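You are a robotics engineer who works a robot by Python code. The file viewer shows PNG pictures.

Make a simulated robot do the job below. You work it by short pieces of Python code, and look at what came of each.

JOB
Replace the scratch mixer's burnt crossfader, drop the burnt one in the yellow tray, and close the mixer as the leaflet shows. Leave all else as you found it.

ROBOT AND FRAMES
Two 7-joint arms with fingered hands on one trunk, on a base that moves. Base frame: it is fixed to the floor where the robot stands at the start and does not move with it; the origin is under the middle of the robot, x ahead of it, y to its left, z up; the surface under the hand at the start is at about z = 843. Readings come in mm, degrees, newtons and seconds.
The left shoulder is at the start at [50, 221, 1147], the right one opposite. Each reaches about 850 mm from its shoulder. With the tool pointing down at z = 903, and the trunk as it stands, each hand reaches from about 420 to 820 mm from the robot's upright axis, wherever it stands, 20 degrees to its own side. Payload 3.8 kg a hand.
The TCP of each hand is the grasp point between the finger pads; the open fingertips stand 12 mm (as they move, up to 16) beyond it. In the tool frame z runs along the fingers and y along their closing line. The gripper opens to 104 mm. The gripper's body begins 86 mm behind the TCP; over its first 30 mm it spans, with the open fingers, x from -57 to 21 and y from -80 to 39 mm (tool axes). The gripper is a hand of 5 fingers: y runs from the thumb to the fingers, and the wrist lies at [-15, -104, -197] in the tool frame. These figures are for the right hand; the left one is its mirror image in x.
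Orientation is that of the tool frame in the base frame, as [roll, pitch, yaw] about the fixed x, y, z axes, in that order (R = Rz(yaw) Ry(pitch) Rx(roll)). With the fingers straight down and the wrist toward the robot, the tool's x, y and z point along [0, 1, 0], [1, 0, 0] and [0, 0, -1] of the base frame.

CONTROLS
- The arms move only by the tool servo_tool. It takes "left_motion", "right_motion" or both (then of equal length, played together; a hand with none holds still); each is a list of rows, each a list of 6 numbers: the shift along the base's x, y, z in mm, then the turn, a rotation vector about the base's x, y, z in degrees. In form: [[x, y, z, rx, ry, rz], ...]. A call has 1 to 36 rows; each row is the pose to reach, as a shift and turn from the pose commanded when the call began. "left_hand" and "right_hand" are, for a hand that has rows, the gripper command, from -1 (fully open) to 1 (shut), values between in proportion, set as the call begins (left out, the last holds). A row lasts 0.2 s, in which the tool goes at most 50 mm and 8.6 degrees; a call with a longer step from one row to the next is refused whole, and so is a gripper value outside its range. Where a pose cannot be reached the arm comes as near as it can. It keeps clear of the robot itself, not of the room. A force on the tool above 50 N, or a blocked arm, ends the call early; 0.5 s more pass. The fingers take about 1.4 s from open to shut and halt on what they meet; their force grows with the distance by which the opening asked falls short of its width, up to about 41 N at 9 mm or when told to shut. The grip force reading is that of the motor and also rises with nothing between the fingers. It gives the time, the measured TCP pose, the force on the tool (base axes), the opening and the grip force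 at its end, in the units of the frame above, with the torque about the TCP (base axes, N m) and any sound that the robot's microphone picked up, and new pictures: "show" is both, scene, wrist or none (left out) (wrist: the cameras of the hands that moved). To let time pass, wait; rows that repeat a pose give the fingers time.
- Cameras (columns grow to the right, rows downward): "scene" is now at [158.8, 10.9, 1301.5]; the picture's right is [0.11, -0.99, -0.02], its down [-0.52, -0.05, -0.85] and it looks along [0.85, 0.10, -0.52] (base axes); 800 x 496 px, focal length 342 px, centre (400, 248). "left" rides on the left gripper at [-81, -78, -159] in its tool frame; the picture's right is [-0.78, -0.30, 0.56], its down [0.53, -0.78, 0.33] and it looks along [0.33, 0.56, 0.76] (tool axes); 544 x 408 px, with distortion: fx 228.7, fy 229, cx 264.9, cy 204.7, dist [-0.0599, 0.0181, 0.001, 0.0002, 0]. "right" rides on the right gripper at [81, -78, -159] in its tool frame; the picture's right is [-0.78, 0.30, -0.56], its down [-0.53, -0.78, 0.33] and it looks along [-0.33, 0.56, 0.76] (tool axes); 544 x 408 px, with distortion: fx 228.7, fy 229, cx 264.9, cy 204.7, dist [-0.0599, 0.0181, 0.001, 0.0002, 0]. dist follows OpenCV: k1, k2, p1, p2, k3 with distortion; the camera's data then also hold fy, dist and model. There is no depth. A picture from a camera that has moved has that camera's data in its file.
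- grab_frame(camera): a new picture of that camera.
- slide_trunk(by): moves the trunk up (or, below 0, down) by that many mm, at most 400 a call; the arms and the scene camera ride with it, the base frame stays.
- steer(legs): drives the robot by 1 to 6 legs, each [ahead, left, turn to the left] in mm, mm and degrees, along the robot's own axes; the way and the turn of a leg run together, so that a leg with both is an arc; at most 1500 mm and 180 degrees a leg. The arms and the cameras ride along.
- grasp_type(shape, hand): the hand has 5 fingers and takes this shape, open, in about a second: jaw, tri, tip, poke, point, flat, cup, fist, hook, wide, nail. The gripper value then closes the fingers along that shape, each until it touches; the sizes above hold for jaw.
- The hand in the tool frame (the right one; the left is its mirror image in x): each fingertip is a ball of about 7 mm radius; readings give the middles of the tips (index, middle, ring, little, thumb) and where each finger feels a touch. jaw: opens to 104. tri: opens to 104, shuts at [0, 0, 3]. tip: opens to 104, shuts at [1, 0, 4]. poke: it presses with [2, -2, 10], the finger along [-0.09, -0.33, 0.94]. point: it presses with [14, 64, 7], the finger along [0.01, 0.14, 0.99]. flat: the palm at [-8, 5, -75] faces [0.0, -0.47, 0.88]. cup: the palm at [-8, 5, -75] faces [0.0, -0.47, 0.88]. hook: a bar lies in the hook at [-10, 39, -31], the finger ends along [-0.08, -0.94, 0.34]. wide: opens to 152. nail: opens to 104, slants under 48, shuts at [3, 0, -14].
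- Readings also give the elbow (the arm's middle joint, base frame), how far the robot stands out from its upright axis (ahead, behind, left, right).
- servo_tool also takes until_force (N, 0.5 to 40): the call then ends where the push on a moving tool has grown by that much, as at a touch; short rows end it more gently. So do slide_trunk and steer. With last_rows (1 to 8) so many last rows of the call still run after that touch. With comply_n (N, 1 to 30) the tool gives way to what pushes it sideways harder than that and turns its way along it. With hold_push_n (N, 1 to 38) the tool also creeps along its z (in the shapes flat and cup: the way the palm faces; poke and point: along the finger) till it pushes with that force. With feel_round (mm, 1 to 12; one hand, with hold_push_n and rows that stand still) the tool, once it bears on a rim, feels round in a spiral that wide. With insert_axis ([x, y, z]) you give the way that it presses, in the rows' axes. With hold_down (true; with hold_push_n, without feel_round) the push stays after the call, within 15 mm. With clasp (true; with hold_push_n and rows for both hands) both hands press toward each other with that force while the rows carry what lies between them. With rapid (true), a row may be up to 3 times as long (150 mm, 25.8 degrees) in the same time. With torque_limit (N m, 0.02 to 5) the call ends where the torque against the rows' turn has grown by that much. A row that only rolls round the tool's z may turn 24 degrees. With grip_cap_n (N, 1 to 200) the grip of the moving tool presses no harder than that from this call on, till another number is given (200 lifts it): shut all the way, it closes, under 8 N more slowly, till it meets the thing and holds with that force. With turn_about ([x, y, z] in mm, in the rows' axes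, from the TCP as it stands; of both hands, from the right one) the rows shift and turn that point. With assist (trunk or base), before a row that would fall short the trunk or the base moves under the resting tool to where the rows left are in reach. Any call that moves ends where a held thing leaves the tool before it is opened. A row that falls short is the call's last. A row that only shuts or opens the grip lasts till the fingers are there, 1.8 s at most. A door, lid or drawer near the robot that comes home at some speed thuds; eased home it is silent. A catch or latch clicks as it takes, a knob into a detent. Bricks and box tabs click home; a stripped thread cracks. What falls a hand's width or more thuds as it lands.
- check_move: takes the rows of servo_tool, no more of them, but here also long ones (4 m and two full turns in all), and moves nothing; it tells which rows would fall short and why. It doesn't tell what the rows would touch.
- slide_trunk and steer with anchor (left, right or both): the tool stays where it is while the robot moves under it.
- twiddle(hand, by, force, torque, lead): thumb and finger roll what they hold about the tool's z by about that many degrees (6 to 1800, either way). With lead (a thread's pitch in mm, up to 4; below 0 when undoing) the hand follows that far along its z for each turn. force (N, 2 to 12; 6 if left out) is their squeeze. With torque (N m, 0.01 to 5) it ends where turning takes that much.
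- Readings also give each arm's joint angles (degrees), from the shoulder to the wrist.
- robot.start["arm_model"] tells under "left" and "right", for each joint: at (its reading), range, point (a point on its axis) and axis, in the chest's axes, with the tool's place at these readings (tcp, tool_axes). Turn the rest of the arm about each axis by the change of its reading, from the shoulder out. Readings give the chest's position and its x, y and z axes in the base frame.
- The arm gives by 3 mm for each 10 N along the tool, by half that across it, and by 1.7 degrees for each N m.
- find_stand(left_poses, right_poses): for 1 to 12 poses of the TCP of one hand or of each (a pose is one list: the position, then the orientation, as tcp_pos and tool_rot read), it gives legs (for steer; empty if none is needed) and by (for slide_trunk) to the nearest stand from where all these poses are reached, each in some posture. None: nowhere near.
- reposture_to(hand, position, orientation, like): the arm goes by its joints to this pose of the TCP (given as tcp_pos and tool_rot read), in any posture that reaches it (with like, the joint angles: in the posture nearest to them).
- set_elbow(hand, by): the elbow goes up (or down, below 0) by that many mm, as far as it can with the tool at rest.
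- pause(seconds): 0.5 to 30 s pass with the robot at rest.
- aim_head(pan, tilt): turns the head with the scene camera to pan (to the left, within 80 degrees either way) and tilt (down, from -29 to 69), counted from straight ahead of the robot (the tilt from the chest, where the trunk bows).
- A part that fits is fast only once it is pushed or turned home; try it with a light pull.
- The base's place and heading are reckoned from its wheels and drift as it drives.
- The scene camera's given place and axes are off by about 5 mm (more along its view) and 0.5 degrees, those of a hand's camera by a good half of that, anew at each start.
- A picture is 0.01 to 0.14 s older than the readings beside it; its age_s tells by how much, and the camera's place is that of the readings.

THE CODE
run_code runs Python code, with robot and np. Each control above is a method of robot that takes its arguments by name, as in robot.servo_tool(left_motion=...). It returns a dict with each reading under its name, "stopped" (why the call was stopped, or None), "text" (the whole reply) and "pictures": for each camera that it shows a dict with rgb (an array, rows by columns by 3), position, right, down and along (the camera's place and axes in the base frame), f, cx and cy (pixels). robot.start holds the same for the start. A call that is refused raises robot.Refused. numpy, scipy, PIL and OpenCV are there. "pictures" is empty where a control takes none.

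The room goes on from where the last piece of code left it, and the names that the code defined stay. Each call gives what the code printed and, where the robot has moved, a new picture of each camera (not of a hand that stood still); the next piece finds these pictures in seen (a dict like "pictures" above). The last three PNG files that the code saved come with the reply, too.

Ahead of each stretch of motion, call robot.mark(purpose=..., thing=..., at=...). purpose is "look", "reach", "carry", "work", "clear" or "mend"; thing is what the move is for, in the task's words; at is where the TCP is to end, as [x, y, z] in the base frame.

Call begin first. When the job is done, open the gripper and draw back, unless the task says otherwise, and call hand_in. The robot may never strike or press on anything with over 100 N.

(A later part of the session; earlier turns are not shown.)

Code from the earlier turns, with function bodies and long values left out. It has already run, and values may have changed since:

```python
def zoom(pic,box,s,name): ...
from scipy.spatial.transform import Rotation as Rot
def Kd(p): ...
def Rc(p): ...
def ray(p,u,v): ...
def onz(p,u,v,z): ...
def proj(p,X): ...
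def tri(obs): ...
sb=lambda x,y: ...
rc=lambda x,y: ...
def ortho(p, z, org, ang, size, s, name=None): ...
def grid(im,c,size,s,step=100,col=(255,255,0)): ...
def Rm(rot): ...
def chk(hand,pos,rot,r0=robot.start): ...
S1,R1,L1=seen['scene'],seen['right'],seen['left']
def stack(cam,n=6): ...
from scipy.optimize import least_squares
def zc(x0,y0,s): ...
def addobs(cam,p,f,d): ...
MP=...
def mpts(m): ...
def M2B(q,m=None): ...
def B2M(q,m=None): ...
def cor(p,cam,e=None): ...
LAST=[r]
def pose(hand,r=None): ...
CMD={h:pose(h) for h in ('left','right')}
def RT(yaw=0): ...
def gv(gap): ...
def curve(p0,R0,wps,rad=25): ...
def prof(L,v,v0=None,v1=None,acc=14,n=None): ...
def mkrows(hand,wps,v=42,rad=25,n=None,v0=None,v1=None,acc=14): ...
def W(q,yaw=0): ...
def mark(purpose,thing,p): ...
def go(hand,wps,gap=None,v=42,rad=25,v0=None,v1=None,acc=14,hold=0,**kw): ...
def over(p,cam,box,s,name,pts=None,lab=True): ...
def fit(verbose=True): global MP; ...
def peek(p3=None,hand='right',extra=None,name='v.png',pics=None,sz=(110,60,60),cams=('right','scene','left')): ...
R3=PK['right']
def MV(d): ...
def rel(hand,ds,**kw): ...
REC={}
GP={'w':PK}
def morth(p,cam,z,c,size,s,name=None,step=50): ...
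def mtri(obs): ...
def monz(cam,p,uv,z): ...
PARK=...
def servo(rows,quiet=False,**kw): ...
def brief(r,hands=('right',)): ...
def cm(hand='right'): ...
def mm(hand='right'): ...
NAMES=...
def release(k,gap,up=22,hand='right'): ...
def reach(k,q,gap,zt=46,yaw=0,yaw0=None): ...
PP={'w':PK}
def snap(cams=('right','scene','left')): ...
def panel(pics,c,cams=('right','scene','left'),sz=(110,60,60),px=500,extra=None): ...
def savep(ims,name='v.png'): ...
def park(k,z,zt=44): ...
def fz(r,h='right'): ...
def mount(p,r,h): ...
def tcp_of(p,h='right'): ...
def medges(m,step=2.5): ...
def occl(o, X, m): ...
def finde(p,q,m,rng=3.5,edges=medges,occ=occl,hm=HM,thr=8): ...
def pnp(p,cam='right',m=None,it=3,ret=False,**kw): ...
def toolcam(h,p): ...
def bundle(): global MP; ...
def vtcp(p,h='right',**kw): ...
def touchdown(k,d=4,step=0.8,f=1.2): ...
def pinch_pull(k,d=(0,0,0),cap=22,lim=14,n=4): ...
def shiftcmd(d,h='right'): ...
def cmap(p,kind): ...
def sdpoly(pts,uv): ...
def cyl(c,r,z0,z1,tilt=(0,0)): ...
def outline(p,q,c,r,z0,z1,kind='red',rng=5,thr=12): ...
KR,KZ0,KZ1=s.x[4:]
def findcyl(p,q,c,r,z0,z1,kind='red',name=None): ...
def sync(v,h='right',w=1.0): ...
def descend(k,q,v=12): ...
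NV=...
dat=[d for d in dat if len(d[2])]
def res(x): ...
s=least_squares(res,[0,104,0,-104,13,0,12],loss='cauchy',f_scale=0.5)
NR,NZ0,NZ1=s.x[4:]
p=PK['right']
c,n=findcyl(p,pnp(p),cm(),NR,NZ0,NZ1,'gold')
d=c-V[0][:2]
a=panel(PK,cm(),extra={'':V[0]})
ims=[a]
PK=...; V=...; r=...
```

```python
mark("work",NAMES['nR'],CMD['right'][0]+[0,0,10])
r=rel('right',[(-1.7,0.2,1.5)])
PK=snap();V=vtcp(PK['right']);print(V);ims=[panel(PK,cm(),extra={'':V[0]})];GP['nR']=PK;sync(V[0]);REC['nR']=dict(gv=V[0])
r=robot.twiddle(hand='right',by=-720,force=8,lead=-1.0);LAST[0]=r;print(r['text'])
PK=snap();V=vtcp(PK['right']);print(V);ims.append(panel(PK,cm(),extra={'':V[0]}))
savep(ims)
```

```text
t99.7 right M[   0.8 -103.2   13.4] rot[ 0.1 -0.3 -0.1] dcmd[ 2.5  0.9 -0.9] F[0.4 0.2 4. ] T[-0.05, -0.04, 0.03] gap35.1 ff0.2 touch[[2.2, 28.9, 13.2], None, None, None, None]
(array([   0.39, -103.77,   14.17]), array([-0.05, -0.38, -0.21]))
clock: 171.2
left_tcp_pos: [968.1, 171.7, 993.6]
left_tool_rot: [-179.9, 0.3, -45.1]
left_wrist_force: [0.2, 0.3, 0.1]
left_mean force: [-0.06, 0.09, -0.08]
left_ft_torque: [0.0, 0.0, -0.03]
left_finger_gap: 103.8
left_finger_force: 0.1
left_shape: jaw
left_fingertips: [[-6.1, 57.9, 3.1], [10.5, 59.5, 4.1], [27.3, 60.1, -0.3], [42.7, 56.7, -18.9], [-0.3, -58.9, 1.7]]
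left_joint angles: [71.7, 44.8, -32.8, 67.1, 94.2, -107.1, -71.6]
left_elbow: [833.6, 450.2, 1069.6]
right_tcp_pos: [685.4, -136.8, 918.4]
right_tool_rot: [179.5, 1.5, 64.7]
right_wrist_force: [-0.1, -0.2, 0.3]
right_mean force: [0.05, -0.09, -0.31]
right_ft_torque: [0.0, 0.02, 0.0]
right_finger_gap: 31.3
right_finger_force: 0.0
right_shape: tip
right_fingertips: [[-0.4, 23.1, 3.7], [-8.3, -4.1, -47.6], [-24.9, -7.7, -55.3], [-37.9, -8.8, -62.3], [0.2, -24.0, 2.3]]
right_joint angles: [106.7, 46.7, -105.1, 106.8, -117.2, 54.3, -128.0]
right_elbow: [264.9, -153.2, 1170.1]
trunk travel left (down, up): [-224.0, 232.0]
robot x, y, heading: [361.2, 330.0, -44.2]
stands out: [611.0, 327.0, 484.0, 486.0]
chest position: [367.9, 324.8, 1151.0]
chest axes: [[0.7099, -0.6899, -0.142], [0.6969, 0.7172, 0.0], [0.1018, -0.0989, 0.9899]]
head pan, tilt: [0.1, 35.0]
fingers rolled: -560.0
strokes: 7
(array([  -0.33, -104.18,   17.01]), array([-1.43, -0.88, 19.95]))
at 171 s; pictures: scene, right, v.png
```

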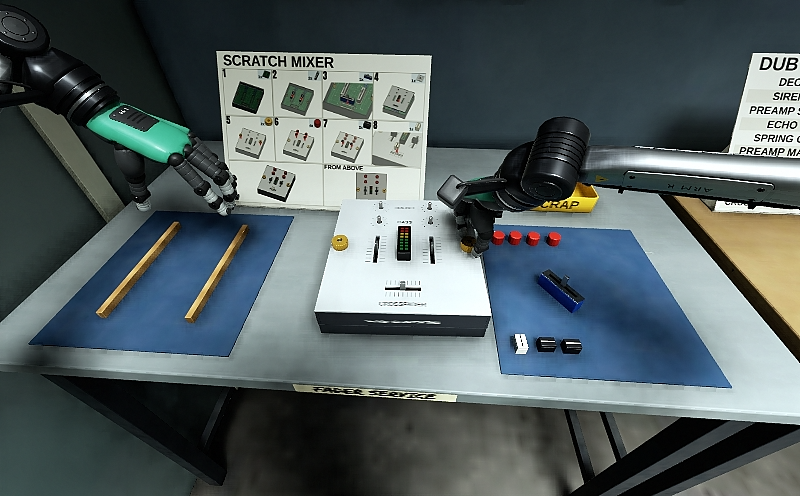

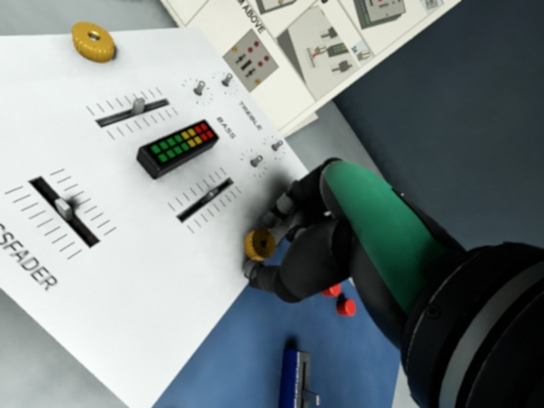

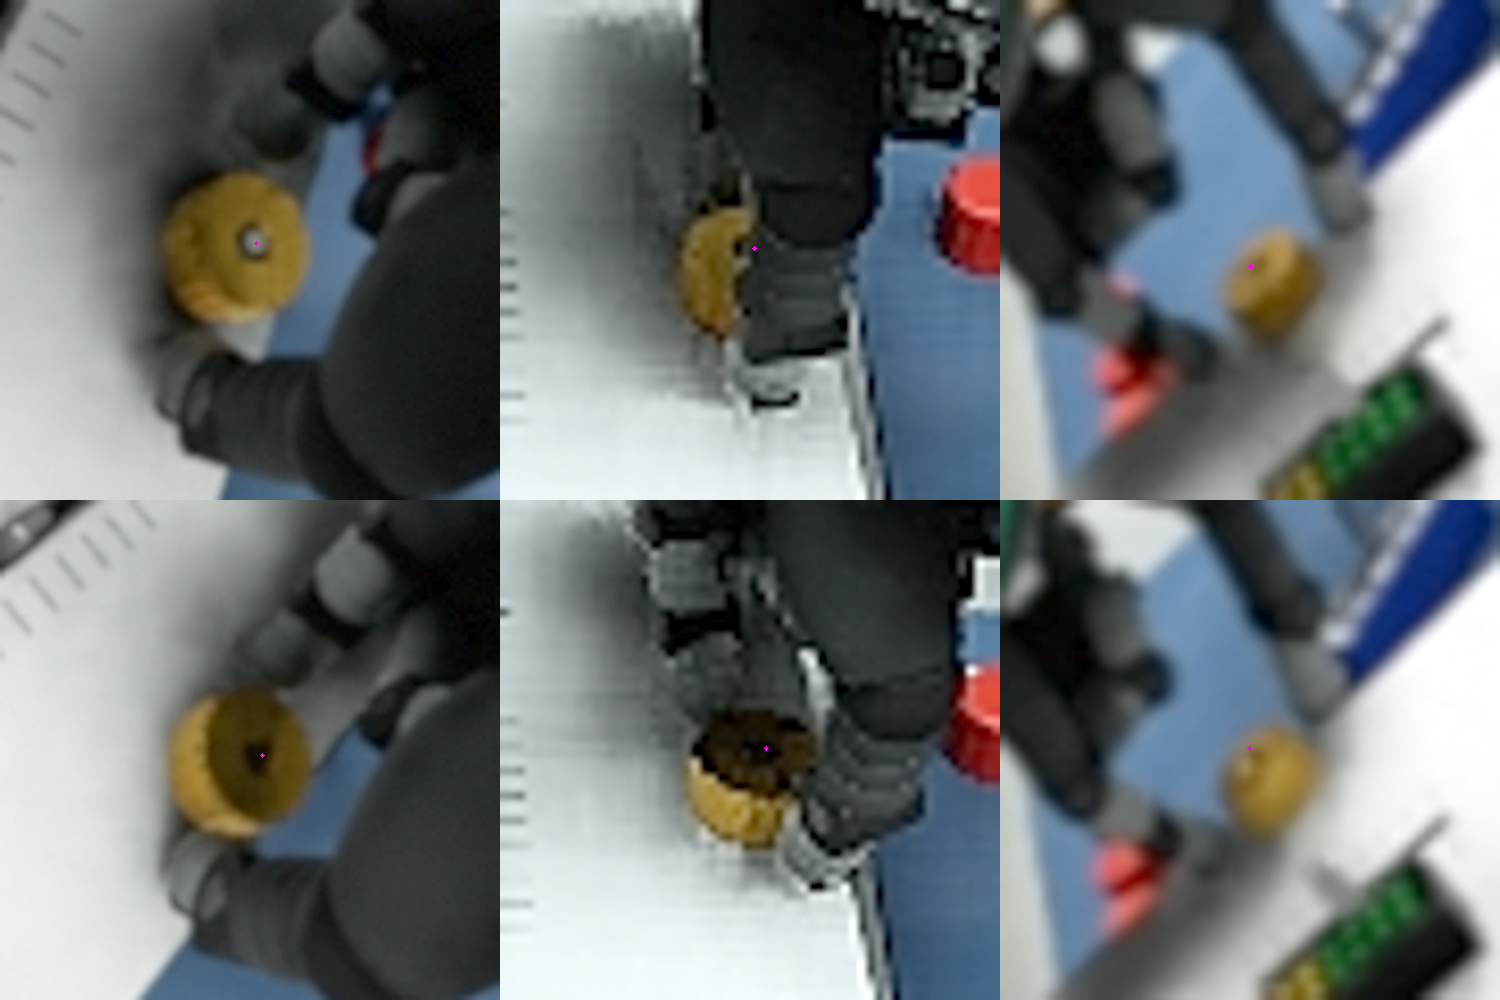

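```python
def nutz(p,xy,z=0,free=False):
    q=pnp(p);x=np.array([xy[0],xy[1],z],float)
    for rng in (6,3):
        o=outline(p,q,x[:2],NR,NZ0+x[2],NZ1+x[2],'gold',rng)
        def rs(x):
            d=sdpoly(o,proj(q,M2B(cyl(x[:2],NR,NZ0+x[2],NZ1+x[2]))));return np.r_[np.sign(d)*np.sqrt(np.log1p((d/0.5)**2)),(x[:2]-xy)/(0.05 if not free else 5)]
        s=least_squares(rs,x);x=s.x
    return x,int((abs(s.fun)<0.9).sum())
print(nutz(GP['nR']['right'],(0,-104)),nutz(PK['right'],(0,-104)),nutz(PK['right'],(0.2,104.1)))
for pp in (GP['nR'],PK):
    p=pp['left'];q=pnp(p,'left')
    for xy in ((0,-104),(0.2,104.1)):
        o=outline(p,q,xy,NR,NZ0+1,NZ1+1,'gold',4)
        s=least_squares(lambda z:sdpoly(o,proj(q,M2B(cyl(xy,NR,NZ0+z[0],NZ1+z[0])))),[0],loss='cauchy',f_scale=.5);print(xy,s.x)
print(r['stopped'],r.keys())
```

```text
(array([   0.02, -103.97,   -0.32]), 51) (array([  -0.02, -104.03,    0.9 ]), 44) (array([  0.21, 104.09,   0.06]), 51)
(0, -104) [-0.64]
(0.2, 104.1) [0.44]
(0, -104) [0.56]
(0.2, 104.1) [0.38]
None dict_keys(['stopped', 'text', 'clock', 'left_tcp_pos', 'left_tool_rot', 'left_wrist_force', 'left_mean force', 'left_ft_torque', 'left_finger_gap', 'left_finger_force', 'left_shape', 'left_fingertips', 'left_joint angles', 'left_elbow', 'right_tcp_pos', 'right_tool_rot', 'right_wrist_force', 'right_mean force', 'right_ft_torque', 'right_finger_gap', 'right_finger_force', 'right_shape', 'right_fingertips', 'right_joint angles', 'right_elbow', 'trunk travel left (down, up)', 'robot x, y, heading', 'stands out', 'chest position', 'chest axes', 'head pan, tilt', 'fingers rolled', 'strokes', 'pictures'])
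at 171 s; pictures: none, as the robot has not moved
```

```python
import time
t0=time.time()
def tw(k,xy,by,lead,**kw):
    r=robot.twiddle(hand='right',by=by,lead=lead,**kw);LAST[0]=r;CMD['right']=pose('right');brief(r);print('stopped:',r['stopped'],r['right_joint angles'])
    global PK,V
    PK=snap();V=vtcp(PK['right']);sync(V[0]);z=nutz(PK['right'],xy,V[0][2]-15.5);print(V,'nut',z);savep([panel(PK,cm(),extra={'':V[0]})]);return r
r=tw('nR',(0,-104),-1800,-0.8,force=8)
print(time.time()-t0)
```

```text
t243.2 right M[   0.6 -103.5   19.6] rot[-1.7 -1.2 20.7] dcmd[0. 0. 0.] Fm[-0.1 -0.1 -0.4] T[0.02, -0.01, 0.01] gap27.1 ff0.1 touch
   | fingers rolled: -540.0
   | strokes: 7
stopped: None [107.9, 46.6, -106.3, 107.1, -117.1, 53.7, -127.9]
(array([  -0.27, -104.26,   19.28]), array([-1.81, -1.3 , 20.38])) nut (array([  -0.01, -104.  ,    2.55]), 40)
50.90068960189819
at 243 s; pictures: scene, right, v.png
```

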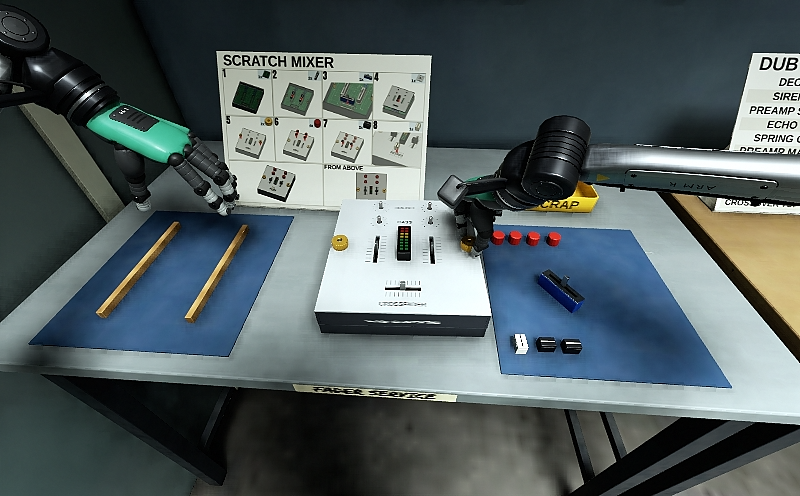

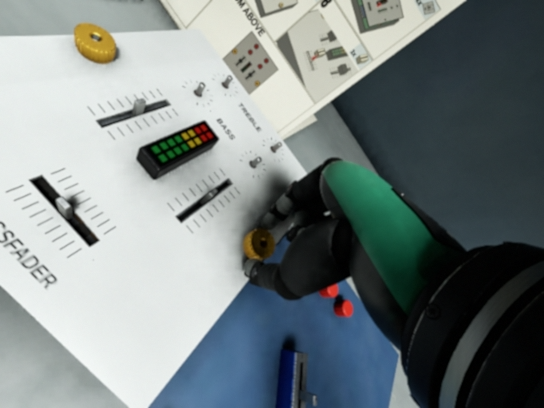

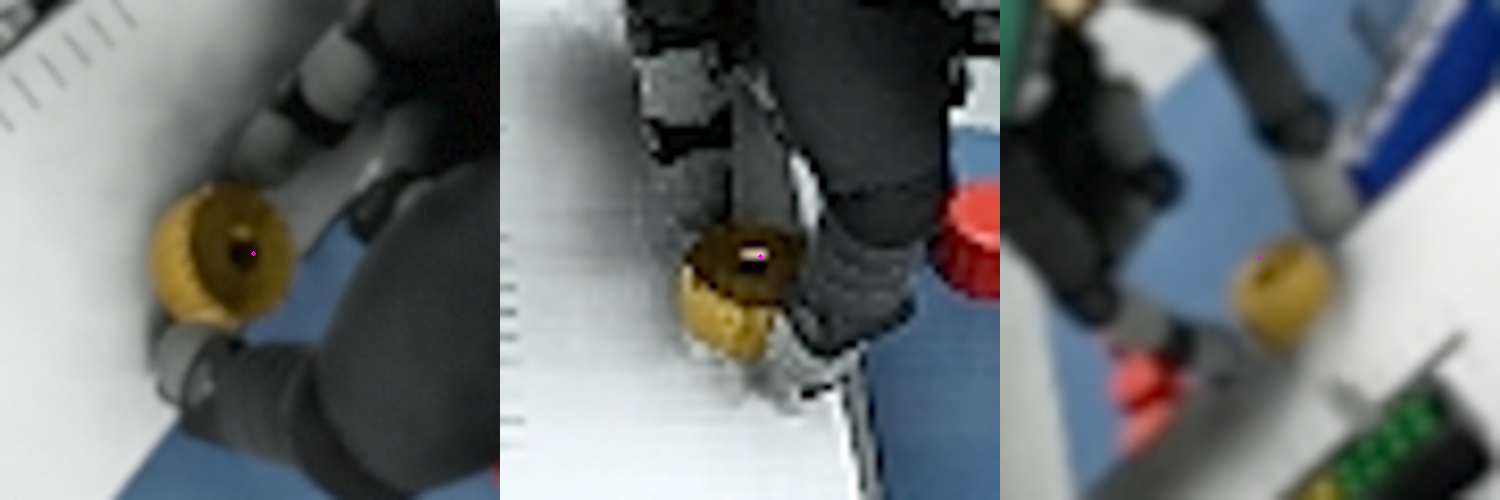

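```python
def yawrows(hand,pos,y0,y1,n,hold=0,pre=0,ease=True):
    p0,R0=CMD[hand];rows=[[0.]*6]*pre;p1=M2B(pos);e0=(R0*RT(y0).inv()).as_rotvec()
    t=np.arange(1,n+1)/n
    if ease: t=0.55*t+0.45*(1-np.cos(np.pi*t))/2
    for s in t:
        R=Rot.from_rotvec(e0*(1-s))*RT(y0+(y1-y0)*s);rows.append([float(x) for x in np.r_[(p1-p0)*s,(R*R0.inv()).as_rotvec(degrees=True)]])
    return rows+[rows[-1]]*hold
for y1 in (-40,-50,-60,-70,60,70,80,90,100):
    rows=yawrows('right',(0,-104,17),20.4,y1,14)
    print(y1,robot.check_move(right_motion=rows)['text'].split('\n')[0])
```

```text
-40 every row is in reach
-50 every row is in reach
-60 every row is in reach
-70 every row is in reach
60 right hand would fall short: row 10, 11, 12, 13, 14 (row 10: joint 7 at its end (1 is at the shoulder); short by 1.0 mm and 4.0 degrees; another posture of the arm reaches the last pose; with assist the robot looks for a place from which the rows are in reach)
70 right hand would fall short: row 8, 9, 10, 11, 12, 13, 14 (row 8: joint 7 at its end (1 is at the shoulder); short by 0.0 mm and 3.0 degrees; another posture of the arm reaches the last pose; with assist the robot looks for a place from which the rows are in reach)
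80 right hand would fall short: row 7, 8, 9, 10, 11, 12, 13, 14 (row 7: joint 7 at its end (1 is at the shoulder); short by 2.0 mm and 3.0 degrees; another posture of the arm reaches the last pose; with assist the robot looks for a place from which the rows are in reach)
90 right hand would fall short: row 7, 8, 9, 10, 11, 12, 13, 14 (row 7: joint 7 at its end (1 is at the shoulder); short by 0.0 mm and 9.0 degrees; another posture of the arm reaches the last pose; with assist the robot looks for a place from which the rows are in reach)
100 right hand would fall short: row 6, 7, 8, 9, 10, 11, 12, 13, 14 (row 6: joint 7 at its end (1 is at the shoulder); short by 0.0 mm and 7.0 degrees; another posture of the arm reaches the last pose; with assist the robot looks for a place from which the rows are in reach)
at 243 s; pictures: scene
```

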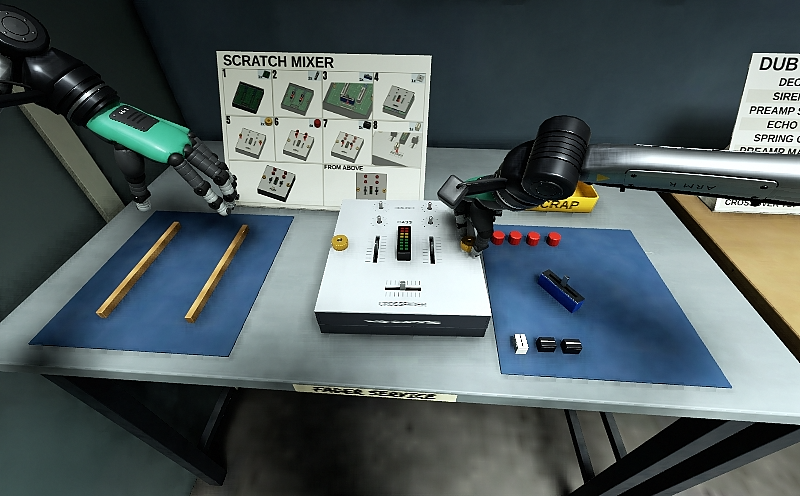

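```python
def cyaw(h='right'):
    return float((CMD[h][1]*RT(0).inv()).as_rotvec(degrees=True)[2])
def look_nut(xy,zg,show=True):
    global PK,V
    PK=snap(('right',) if not show else ('right','scene','left'));V=vtcp(PK['right']);z=nutz(PK['right'],np.array(xy,float),zg);print('  vis',V[0],V[1],'cmd',cm(),'nut',z)
    return z[0][2]
CMD['right']=(CMD['right'][0],Rot.from_rotvec(MV(V[1]),degrees=True)*RT(0))
mark("work",NAMES['nR'],M2B((0,-104,18)))
r=servo({'right':yawrows('right',(0,-104.2,17.3),cyaw(),-70,8,pre=1)},right_hand=gv(38));print(r['right_joint angles'],r['right_elbow'])
zn=look_nut((0,-104),2.5);a=panel(PK,cm(),extra={'':V[0]});savep([a])
```

```text
t245.9 right M[   0.9 -102.8   17.2] rot[  0.   0. -70.] dcmd[ 0.9  1.4 -0.1] F[-0.   1.3 -0.6] T[0.02, 0.01, 0.02] gap34.9 ff0.1 touch
[105.2, 18.5, -104.0, 82.5, -108.6, 105.0, -47.4] [403.5, -109.1, 1171.2]
  vis [   1.06 -103.61   17.37] [ -0.08  -0.16 -70.06] cmd [   0.  -104.2   17.3] nut (array([  -0.  , -104.  ,    2.13]), 47)
at 246 s; pictures: scene, right, v.png
```

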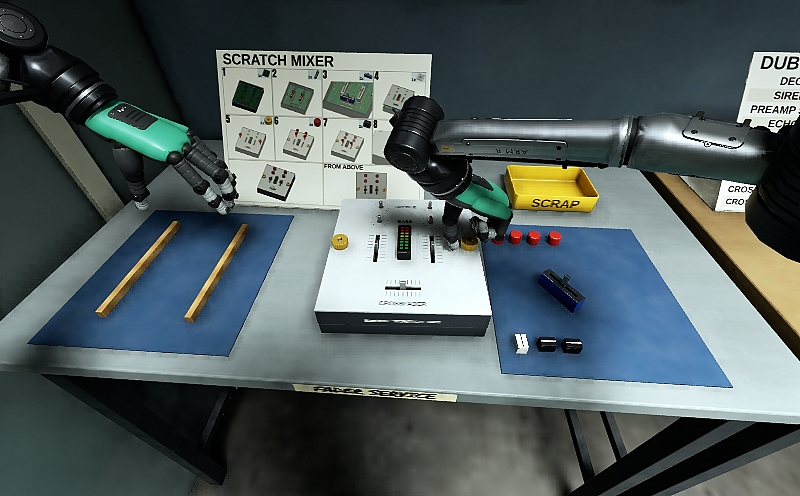

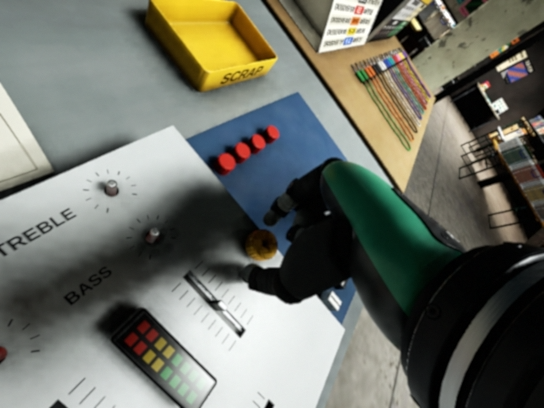

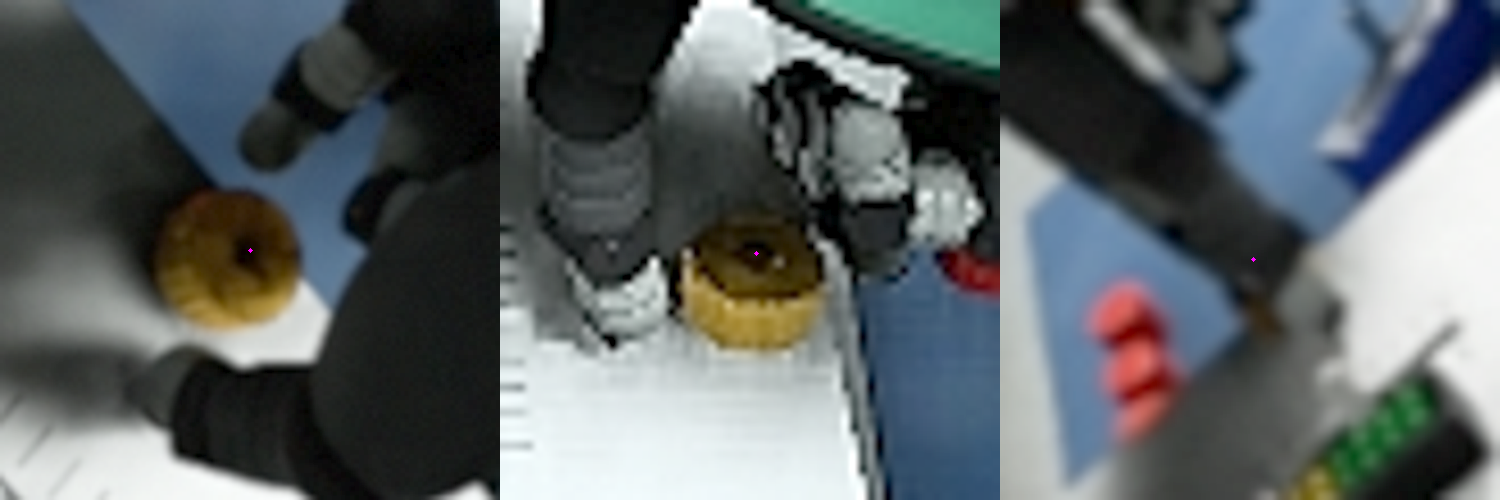

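```python
r=servo({'right':yawrows('right',(-0.3,-104.2,18.8),-70,35,9,pre=1,hold=2)},right_hand=1,grip_cap_n=9);print(r['right_joint angles'],r['right_elbow'])
zn=look_nut((0,-104),2.5);a=panel(PK,cm(),extra={'':V[0]});savep([a])
```

```text
t249.3 right M[   1.7 -103.1   18.5] rot[ 0.1 -0.4 35.7] dcmd[ 2.   1.1 -0.3] Fm[ 1.9  1.9 -1.6] T[0.03, -0.05, -0.04] gap16.6 ff9.7 touch[[0.0, 12.8, 4.8], None, None, None, [0.8, -11.9, 3.6]]
[108.5, 48.6, -107.4, 103.3, -101.8, 44.4, -153.0] [255.5, -153.3, 1174.3]
  vis [  -0.56 -104.26   18.62] [-0.02 -0.52 35.52] cmd [  -0.3 -104.2   18.8] nut (array([  -0.01, -104.03,    2.82]), 40)
at 249 s; pictures: scene, right, v.png
```

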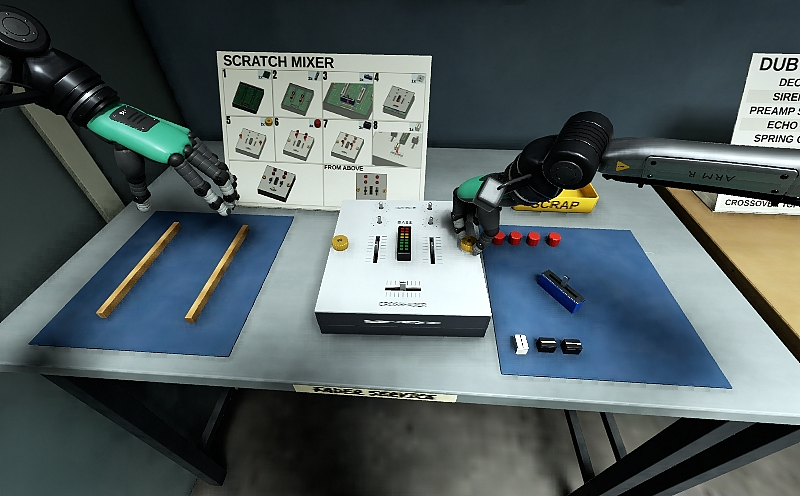

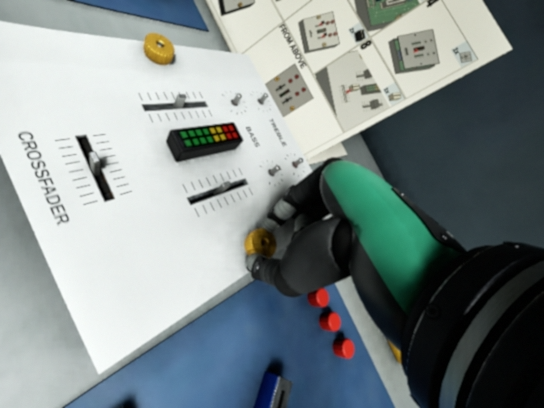

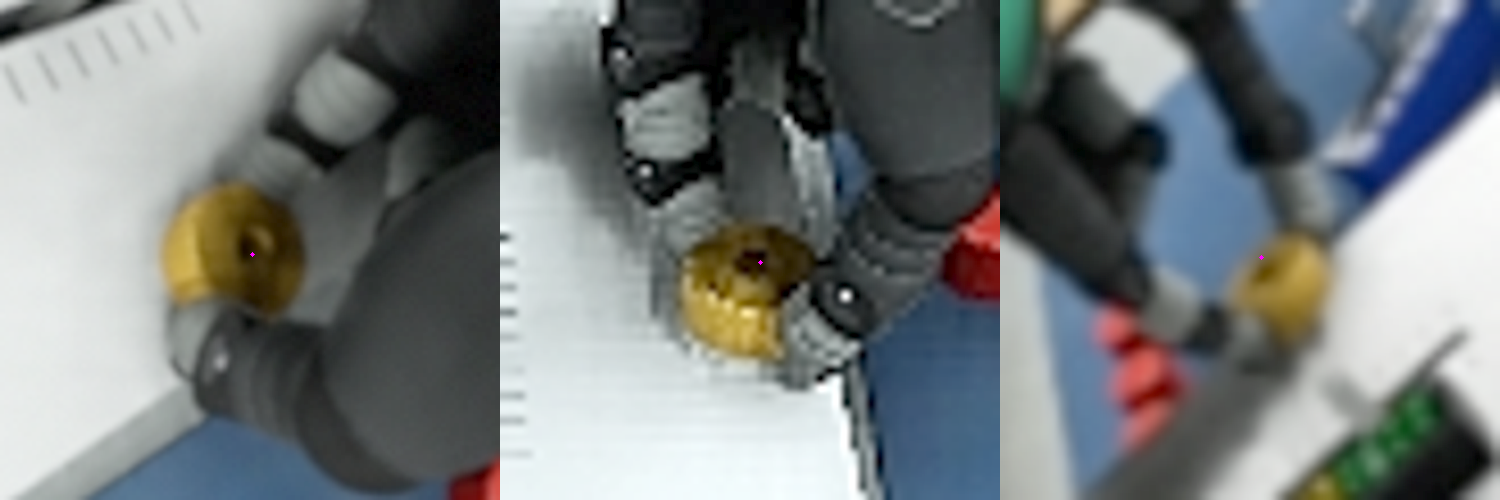

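```python
def unscrew(xy,zn,y0,y1,nmax,dxy=(0,0),first_return=True):
    global PK,V
    for i in range(nmax):
        pos=np.array([xy[0]+dxy[0],xy[1]+dxy[1],max(zn+14.0,15.2)])
        if i or first_return: r=servo({'right':yawrows('right',pos,cyaw(),y0,8,pre=1)},quiet=True,right_hand=gv(36))
        if i or first_return:
            if r['stopped']: brief(r);return zn,'stop'
        r=servo({'right':yawrows('right',pos+[0,0,2.1],cyaw(),y1,9,pre=1,hold=2)},quiet=True,right_hand=1,grip_cap_n=9,show='wrist');brief(r)
        p=r['pictures']['right'];V=vtcp(p);z,n=nutz(p,np.array(xy,float),zn+0.3);print('   vis',V[0],'nut',z,n)
        if r['stopped'] or r['right_finger_gap']<13: return zn,'stop'
        zn=0.5*(zn+(y1-y0)/360)+0.5*z[2]
        if fz(r)>-0.9: return z[2],'free?'
        e=V[0]-cm()
        if np.abs(e).max()>1.2: sync(V[0],w=0.4)
    return zn,'on'
print(robot.check_move(right_motion=yawrows('right',(0,-104,17),35,-80,10))['text'].split('\n')[0])
zn,st=unscrew((0,-104.1),2.8,-76,40,7);print(zn,st)
PK=snap();savep([panel(PK,cm(),extra={'':V[0]})])
```

```text
every row is in reach
t255.5 right M[   1.2 -102.8   17.5] rot[-0.1 -0.  40.3] dcmd[ 1.2  1.3 -1.4] Fm[ 0.1 -0.4 -1.7] T[-0.05, 0.04, -0.02] gap19.8 ff9.4 touch[[1.0, 12.2, 4.1], None, None, None, [-0.9, -13.6, 2.9]]
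   vis [   0.23 -103.33   18.18] nut [  -0.   -104.12    2.89] 38
t262.2 right M[   0.9 -103.4   17.4] rot[-0.1  0.1 40.1] dcmd[ 0.9  0.7 -1.7] Fm[-0.8  0.8  0. ] T[0.0, -0.02, -0.03] gap17.6 ff9.3 touch[[0.1, 12.4, 3.6], None, None, None, [1.3, -13.0, 3.4]]
   vis [  -0.05 -104.01   18.09] nut [  -0.   -104.09    3.19] 43
3.1912423738210687 free?
at 262 s; pictures: scene, right, v.png
```

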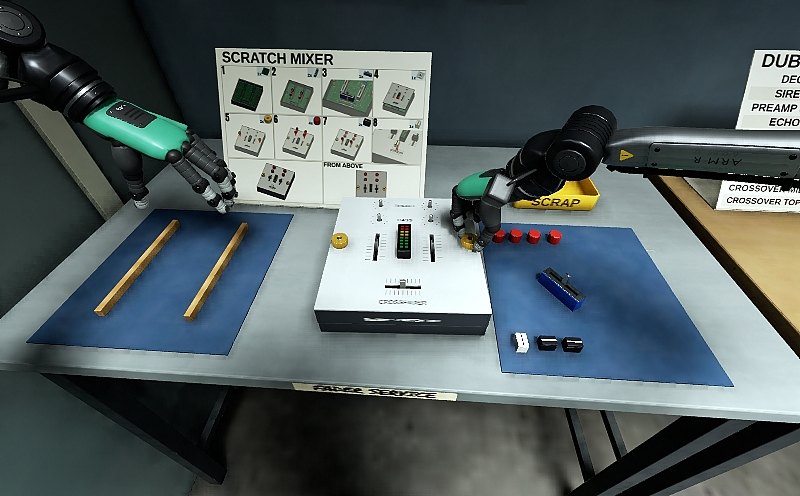

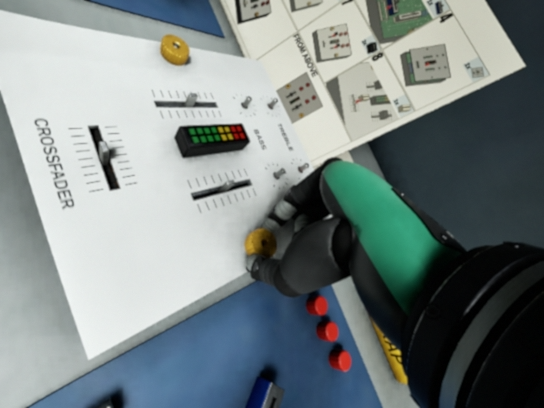

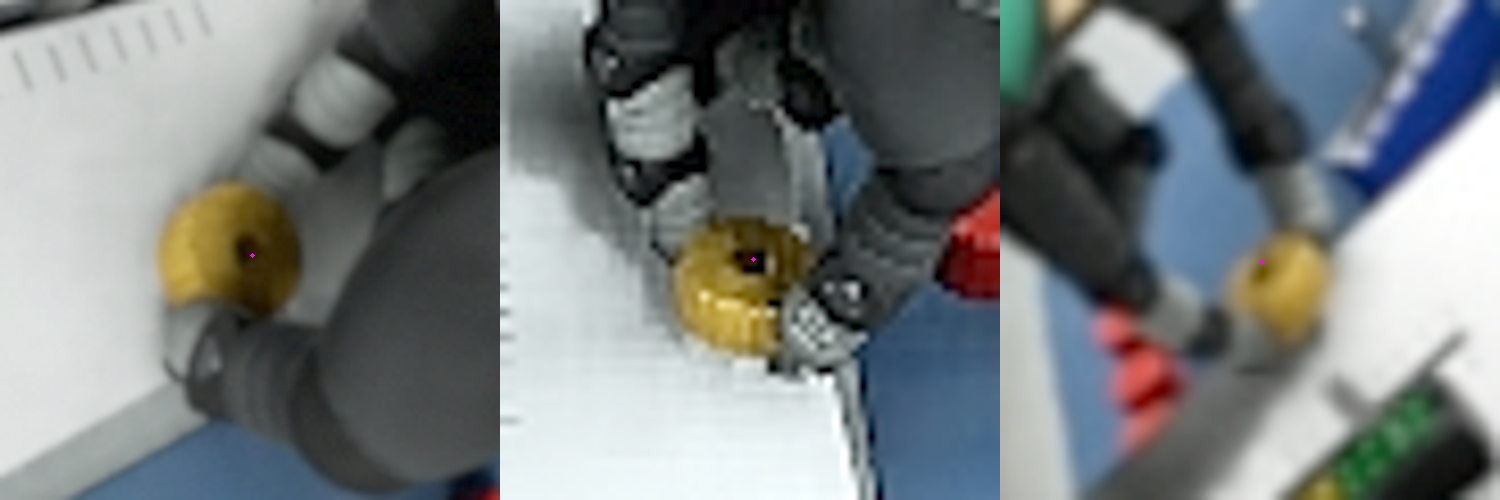

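```python
print(LAST[0]['chest position'],LAST[0]['chest axes'],LAST[0]['right_joint angles'])
r=rel('right',[(0,0,z) for z in (0.8,1.6,2.4,3.2,4,4,4)],until_force=3)
zn=look_nut((0,-104.1),3.5);savep([panel(PK,cm(),extra={'':V[0]})])
```

```text
[369.4, 323.0, 1148.5] [[0.7095, -0.6896, -0.1452], [0.6969, 0.7171, -0.0002], [0.1042, -0.101, 0.9894]] [114.4, 47.0, -114.2, 101.8, -93.6, 40.2, -160.6]
t263.4 right M[   1.  -103.3   17.4] rot[-0.1 -0.  40.4] dcmd[ 1.   0.8 -1.7] F[-2.2  0.1  0.1] T[-0.01, -0.01, -0.01] gap17.4 ff9.4 touch[[0.4, 12.2, 4.6], None, None, None, [1.3, -14.1, 3.5]]
   | stopped in row 3 (right hand): the force on the tool changed by as much as was asked; the commanded pose now lies on the row's line, as far along as the tool got
  vis [   0.2  -103.85   18.29] [-0.15 -0.24 40.28] cmd [  -0.   -104.1    19.11] nut (array([   0.  , -104.1 ,    3.32]), 44)
at 263 s; pictures: scene, v.png
```

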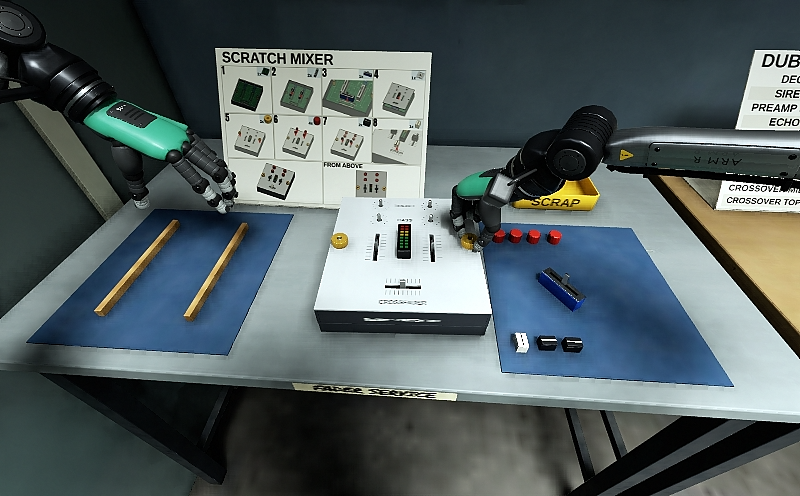

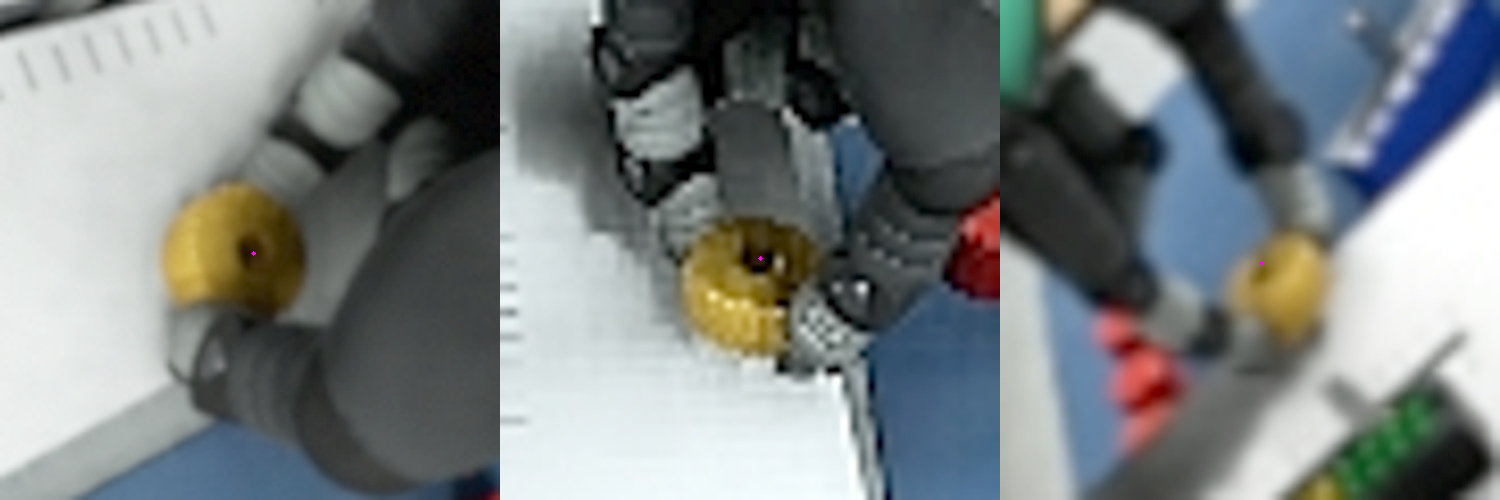

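```python
sync(V[0])
def unscrew(xy,zn,y0,y1,nmax,first_return=True):
    global PK,V
    for i in range(nmax):
        pos=np.array([xy[0],xy[1],max(zn+14.0,15.2)])
        if i or first_return:
            r=servo({'right':yawrows('right',pos,cyaw(),y0,8,pre=1)},quiet=True,right_hand=gv(36))
            if r['stopped']: brief(r);return zn,'stop'
        rows=yawrows('right',pos+[0,0,0.4],cyaw(),y1,8,pre=1);l=list(rows[-1]);l[2]+=2.0
        r=servo({'right':rows+[l,l]},quiet=True,right_hand=1,grip_cap_n=9,show='wrist')
        p=r['pictures']['right'];V=vtcp(p);z,n=nutz(p,np.array(xy,float),zn+0.5)
        print(r['clock'],'F',np.round(r.get('right_mean force',r['right_wrist_force']),1),'gap',r['right_finger_gap'],'vis',V[0],'nut',round(z[2],2),n,'j',r['right_joint angles'],r['chest position'][2])
        if r['stopped'] or r['right_finger_gap']<13: brief(r);return zn,'stop'
        zp=zn+(y1-y0)/360
        if fz(r)>-1.2 and z[2]-zp>0.8: return z[2],'free?'
        zn=0.5*zp+0.5*z[2]
        e=V[0]-cm()+[0,0,0.7]
        if np.abs(e).max()>1.0: shiftcmd(0.5*e)
    return zn,'on'
zn,st=unscrew((0,-104.1),3.3,-76,36,6);print(zn,st)
PK=snap();savep([panel(PK,cm(),extra={'':V[0]})])
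```

```text
270.2 F [ 0.6  0.4 -0.8] gap 15.7 vis [  -0.35 -104.64   19.71] nut 6.24 24 j [114.5, 46.6, -114.8, 102.6, -97.7, 40.9, -153.6] 1152.1
6.242137029710843 free?
at 270 s; pictures: scene, right, v.png
```

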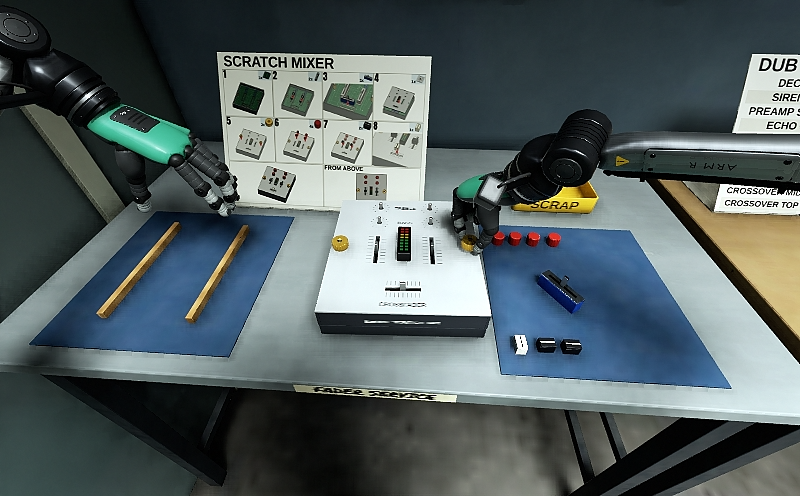

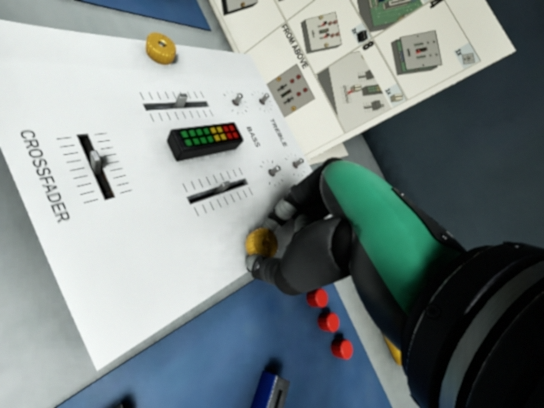

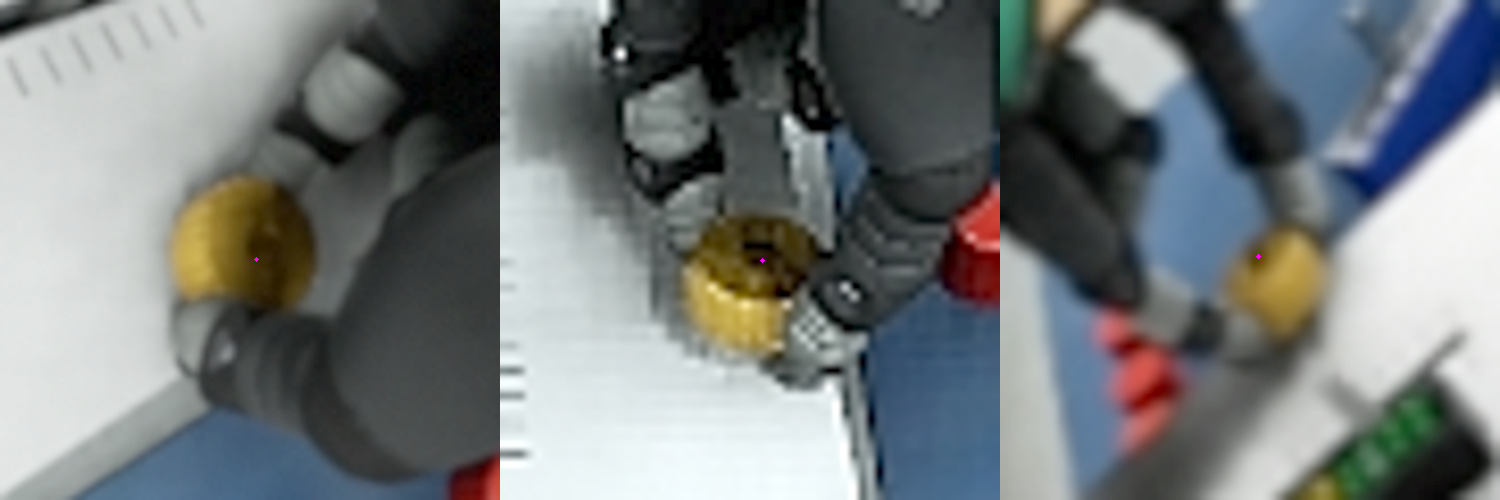

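```python
r=rel('right',[(0,0,z) for z in (1.5,4,8,13,18)],until_force=3)
zn=look_nut((0,-104.1),24);savep([panel(PK,cm()-[0,0,8],extra={'':V[0]})]);print(r['text'])
```

```text
t271.7 right M[   0.5 -103.3   38. ] rot[-0.2  0.  36. ] dcmd[0.5 0.8 0.3] F[-1.1  1.2 -1.1] T[-0.01, 0.0, 0.0] gap15.6 ff9.2 touch[[-0.2, 12.1, 4.0], None, None, None, [0.1, -13.1, 2.9]]
  vis [  -0.62 -104.44   38.76] [-0.27 -0.03 36.07] cmd [  -0.  -104.1   37.7] nut (array([  -0.01, -104.15,   24.4 ]), 12)
clock: 271.7
left_tcp_pos: [967.9, 172.0, 993.6]
left_tool_rot: [-179.9, 0.3, -45.1]
left_wrist_force: [-0.3, 0.0, -0.8]
left_ft_torque: [0.02, 0.01, 0.02]
left_finger_gap: 103.8
left_finger_force: 0.0
left_shape: jaw
left_fingertips: [[-6.1, 57.9, 3.1], [10.5, 59.5, 4.1], [27.3, 60.1, -0.3], [42.7, 56.7, -18.9], [-0.3, -58.9, 1.7]]
left_joint angles: [71.6, 44.8, -32.9, 67.0, 94.2, -107.0, -71.6]
left_elbow: [833.0, 447.3, 1072.3]
right_tcp_pos: [685.2, -135.8, 939.4]
right_tool_rot: [-179.9, 0.2, 80.5]
right_wrist_force: [0.1, 1.6, -1.1]
right_ft_torque: [-0.01, 0.0, 0.0]
right_finger_gap: 15.6
right_finger_force: 9.2
right_shape: tip
right_fingertips: [[0.5, 16.4, 3.6], [-7.9, -3.0, -59.2], [-25.1, -3.4, -66.1], [-37.4, -4.5, -71.6], [0.3, -18.0, 2.3]]
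right_touch: [[-0.2, 12.1, 4.0], -, -, -, [0.1, -13.1, 2.9]]
right_joint angles: [115.9, 47.1, -113.5, 102.9, -95.6, 43.0, -154.7]
right_elbow: [258.4, -149.7, 1203.3]
right joints allow a turn about the tool's z of: [180.0, 0.0]
trunk travel left (down, up): [-222.0, 235.0]
robot x, y, heading: [361.2, 330.0, -44.2]
stands out: [614.0, 327.0, 483.0, 492.0]
chest position: [368.3, 323.6, 1152.1]
chest axes: [[0.71, -0.6899, -0.141], [0.6969, 0.7172, 0.0], [0.1011, -0.0983, 0.99]]
head pan, tilt: [0.1, 35.0]
at 272 s; pictures: scene, right, v.png
```

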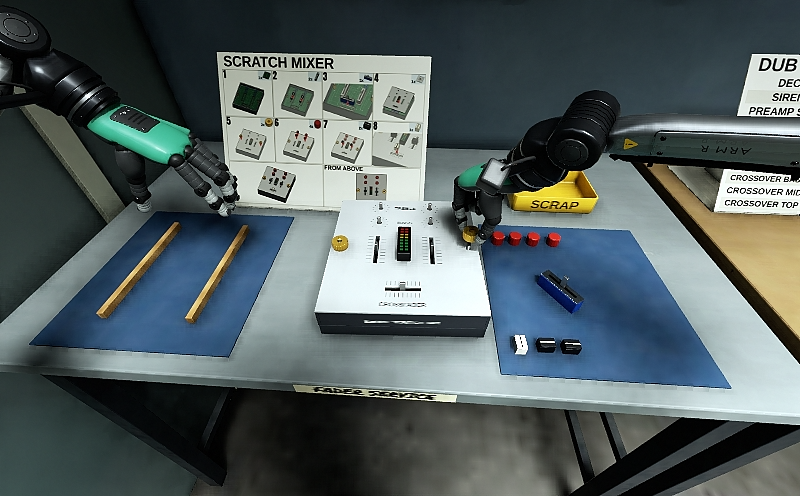

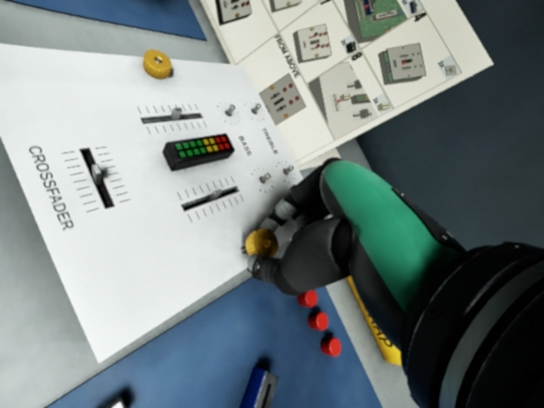

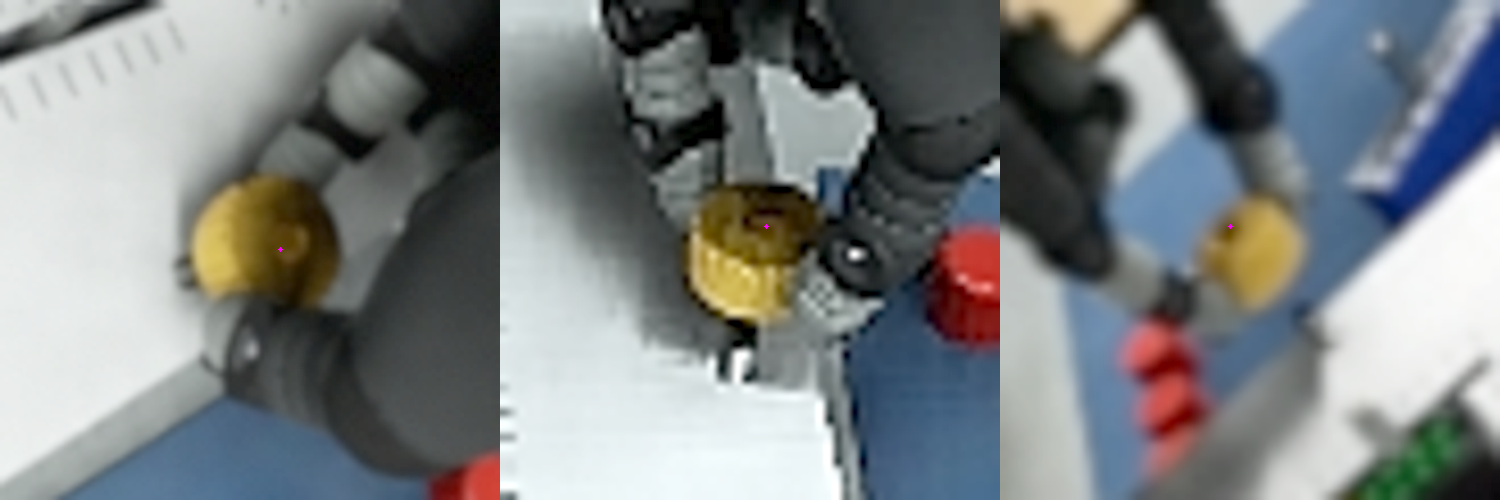

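```python
sync(V[0])
def park(k,z,zt=44):
    c=cm();x,y=PARK[k];mark("carry",NAMES[k],M2B((x,y,z)))
    r=go('right',[W((x+(2 if c[0]>x else -2),y+3,zt)),W((x,y,z))],v=45,rad=30,v0=10,v1=2,acc=10,hold=0)
    REC.setdefault(k,{}).update(p=mm(),pc=cm());return r
r=park('nR',-42.5,zt=38);r=touchdown('nR',6,1.0);a=panel(PP['nR'],cm(),extra={'':cm()});savep([a])
def chkpath(hand,wps,v=45):
    rows=mkrows(hand,wps,v);
    if len(rows)>36: rows=mkrows(hand,wps,v,n=36)
    return robot.check_move(**{hand+'_motion':rows})['text'].split('\n')[0]
c=cm()
for y0,y1 in ((-70,36),(-60,45),(-50,50),(-80,25)):
    print(y0,y1,chkpath('right',[W((c[0],c[1],45)),W((0,104,40),y0),W((0,104,15),y0),W((0,104,15),y1),W((0,104,15),y0),W((0,104,15),y1)]))
```

```text
t274.2 right M[  25.5 -172.6  -43.2] rot[0.1 0.1 0.3] dcmd[ 0.5 -0.6 -0.7] F[ 1.1  0.5 -1.2] T[-0.01, -0.02, 0.0] gap15.6 ff9.9 touch[[-0.1, 11.8, 3.4], None, None, None, [-0.9, -13.1, 2.7]]
t275.5 right M[  27.4 -170.7  -46. ] rot[0.1 0.1 0.3] dcmd[2.4 1.3 0. ] F[-0.4 -0.4 -0.1] T[0.02, -0.02, -0.03] gap15.6 ff8.9 touch[[0.0, 12.1, 4.5], None, None, None, [-0.1, -12.9, 3.6]]
   | stopped in row 4 (right hand): the force on the tool changed by as much as was asked; the commanded pose now lies on the row's line, as far along as the tool got
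-70 36 right hand would fall short: row 8, 26 (row 8: joint 2 at its end (1 is at the shoulder); short by 11.0 mm and 3.0 degrees; another posture of the arm reaches the last pose; with assist the robot looks for a place from which the rows are in reach)
-60 45 every row is in reach
-50 50 every row is in reach
-80 25 right hand would fall short: row 9, 10, 26, 27, 28 (row 9: joint 2 at its end (1 is at the shoulder); short by 29.0 mm and 7.0 degrees; another posture of the arm reaches the last pose; with assist the robot looks for a place from which the rows are in reach)
at 276 s; pictures: scene, right, v.png
```

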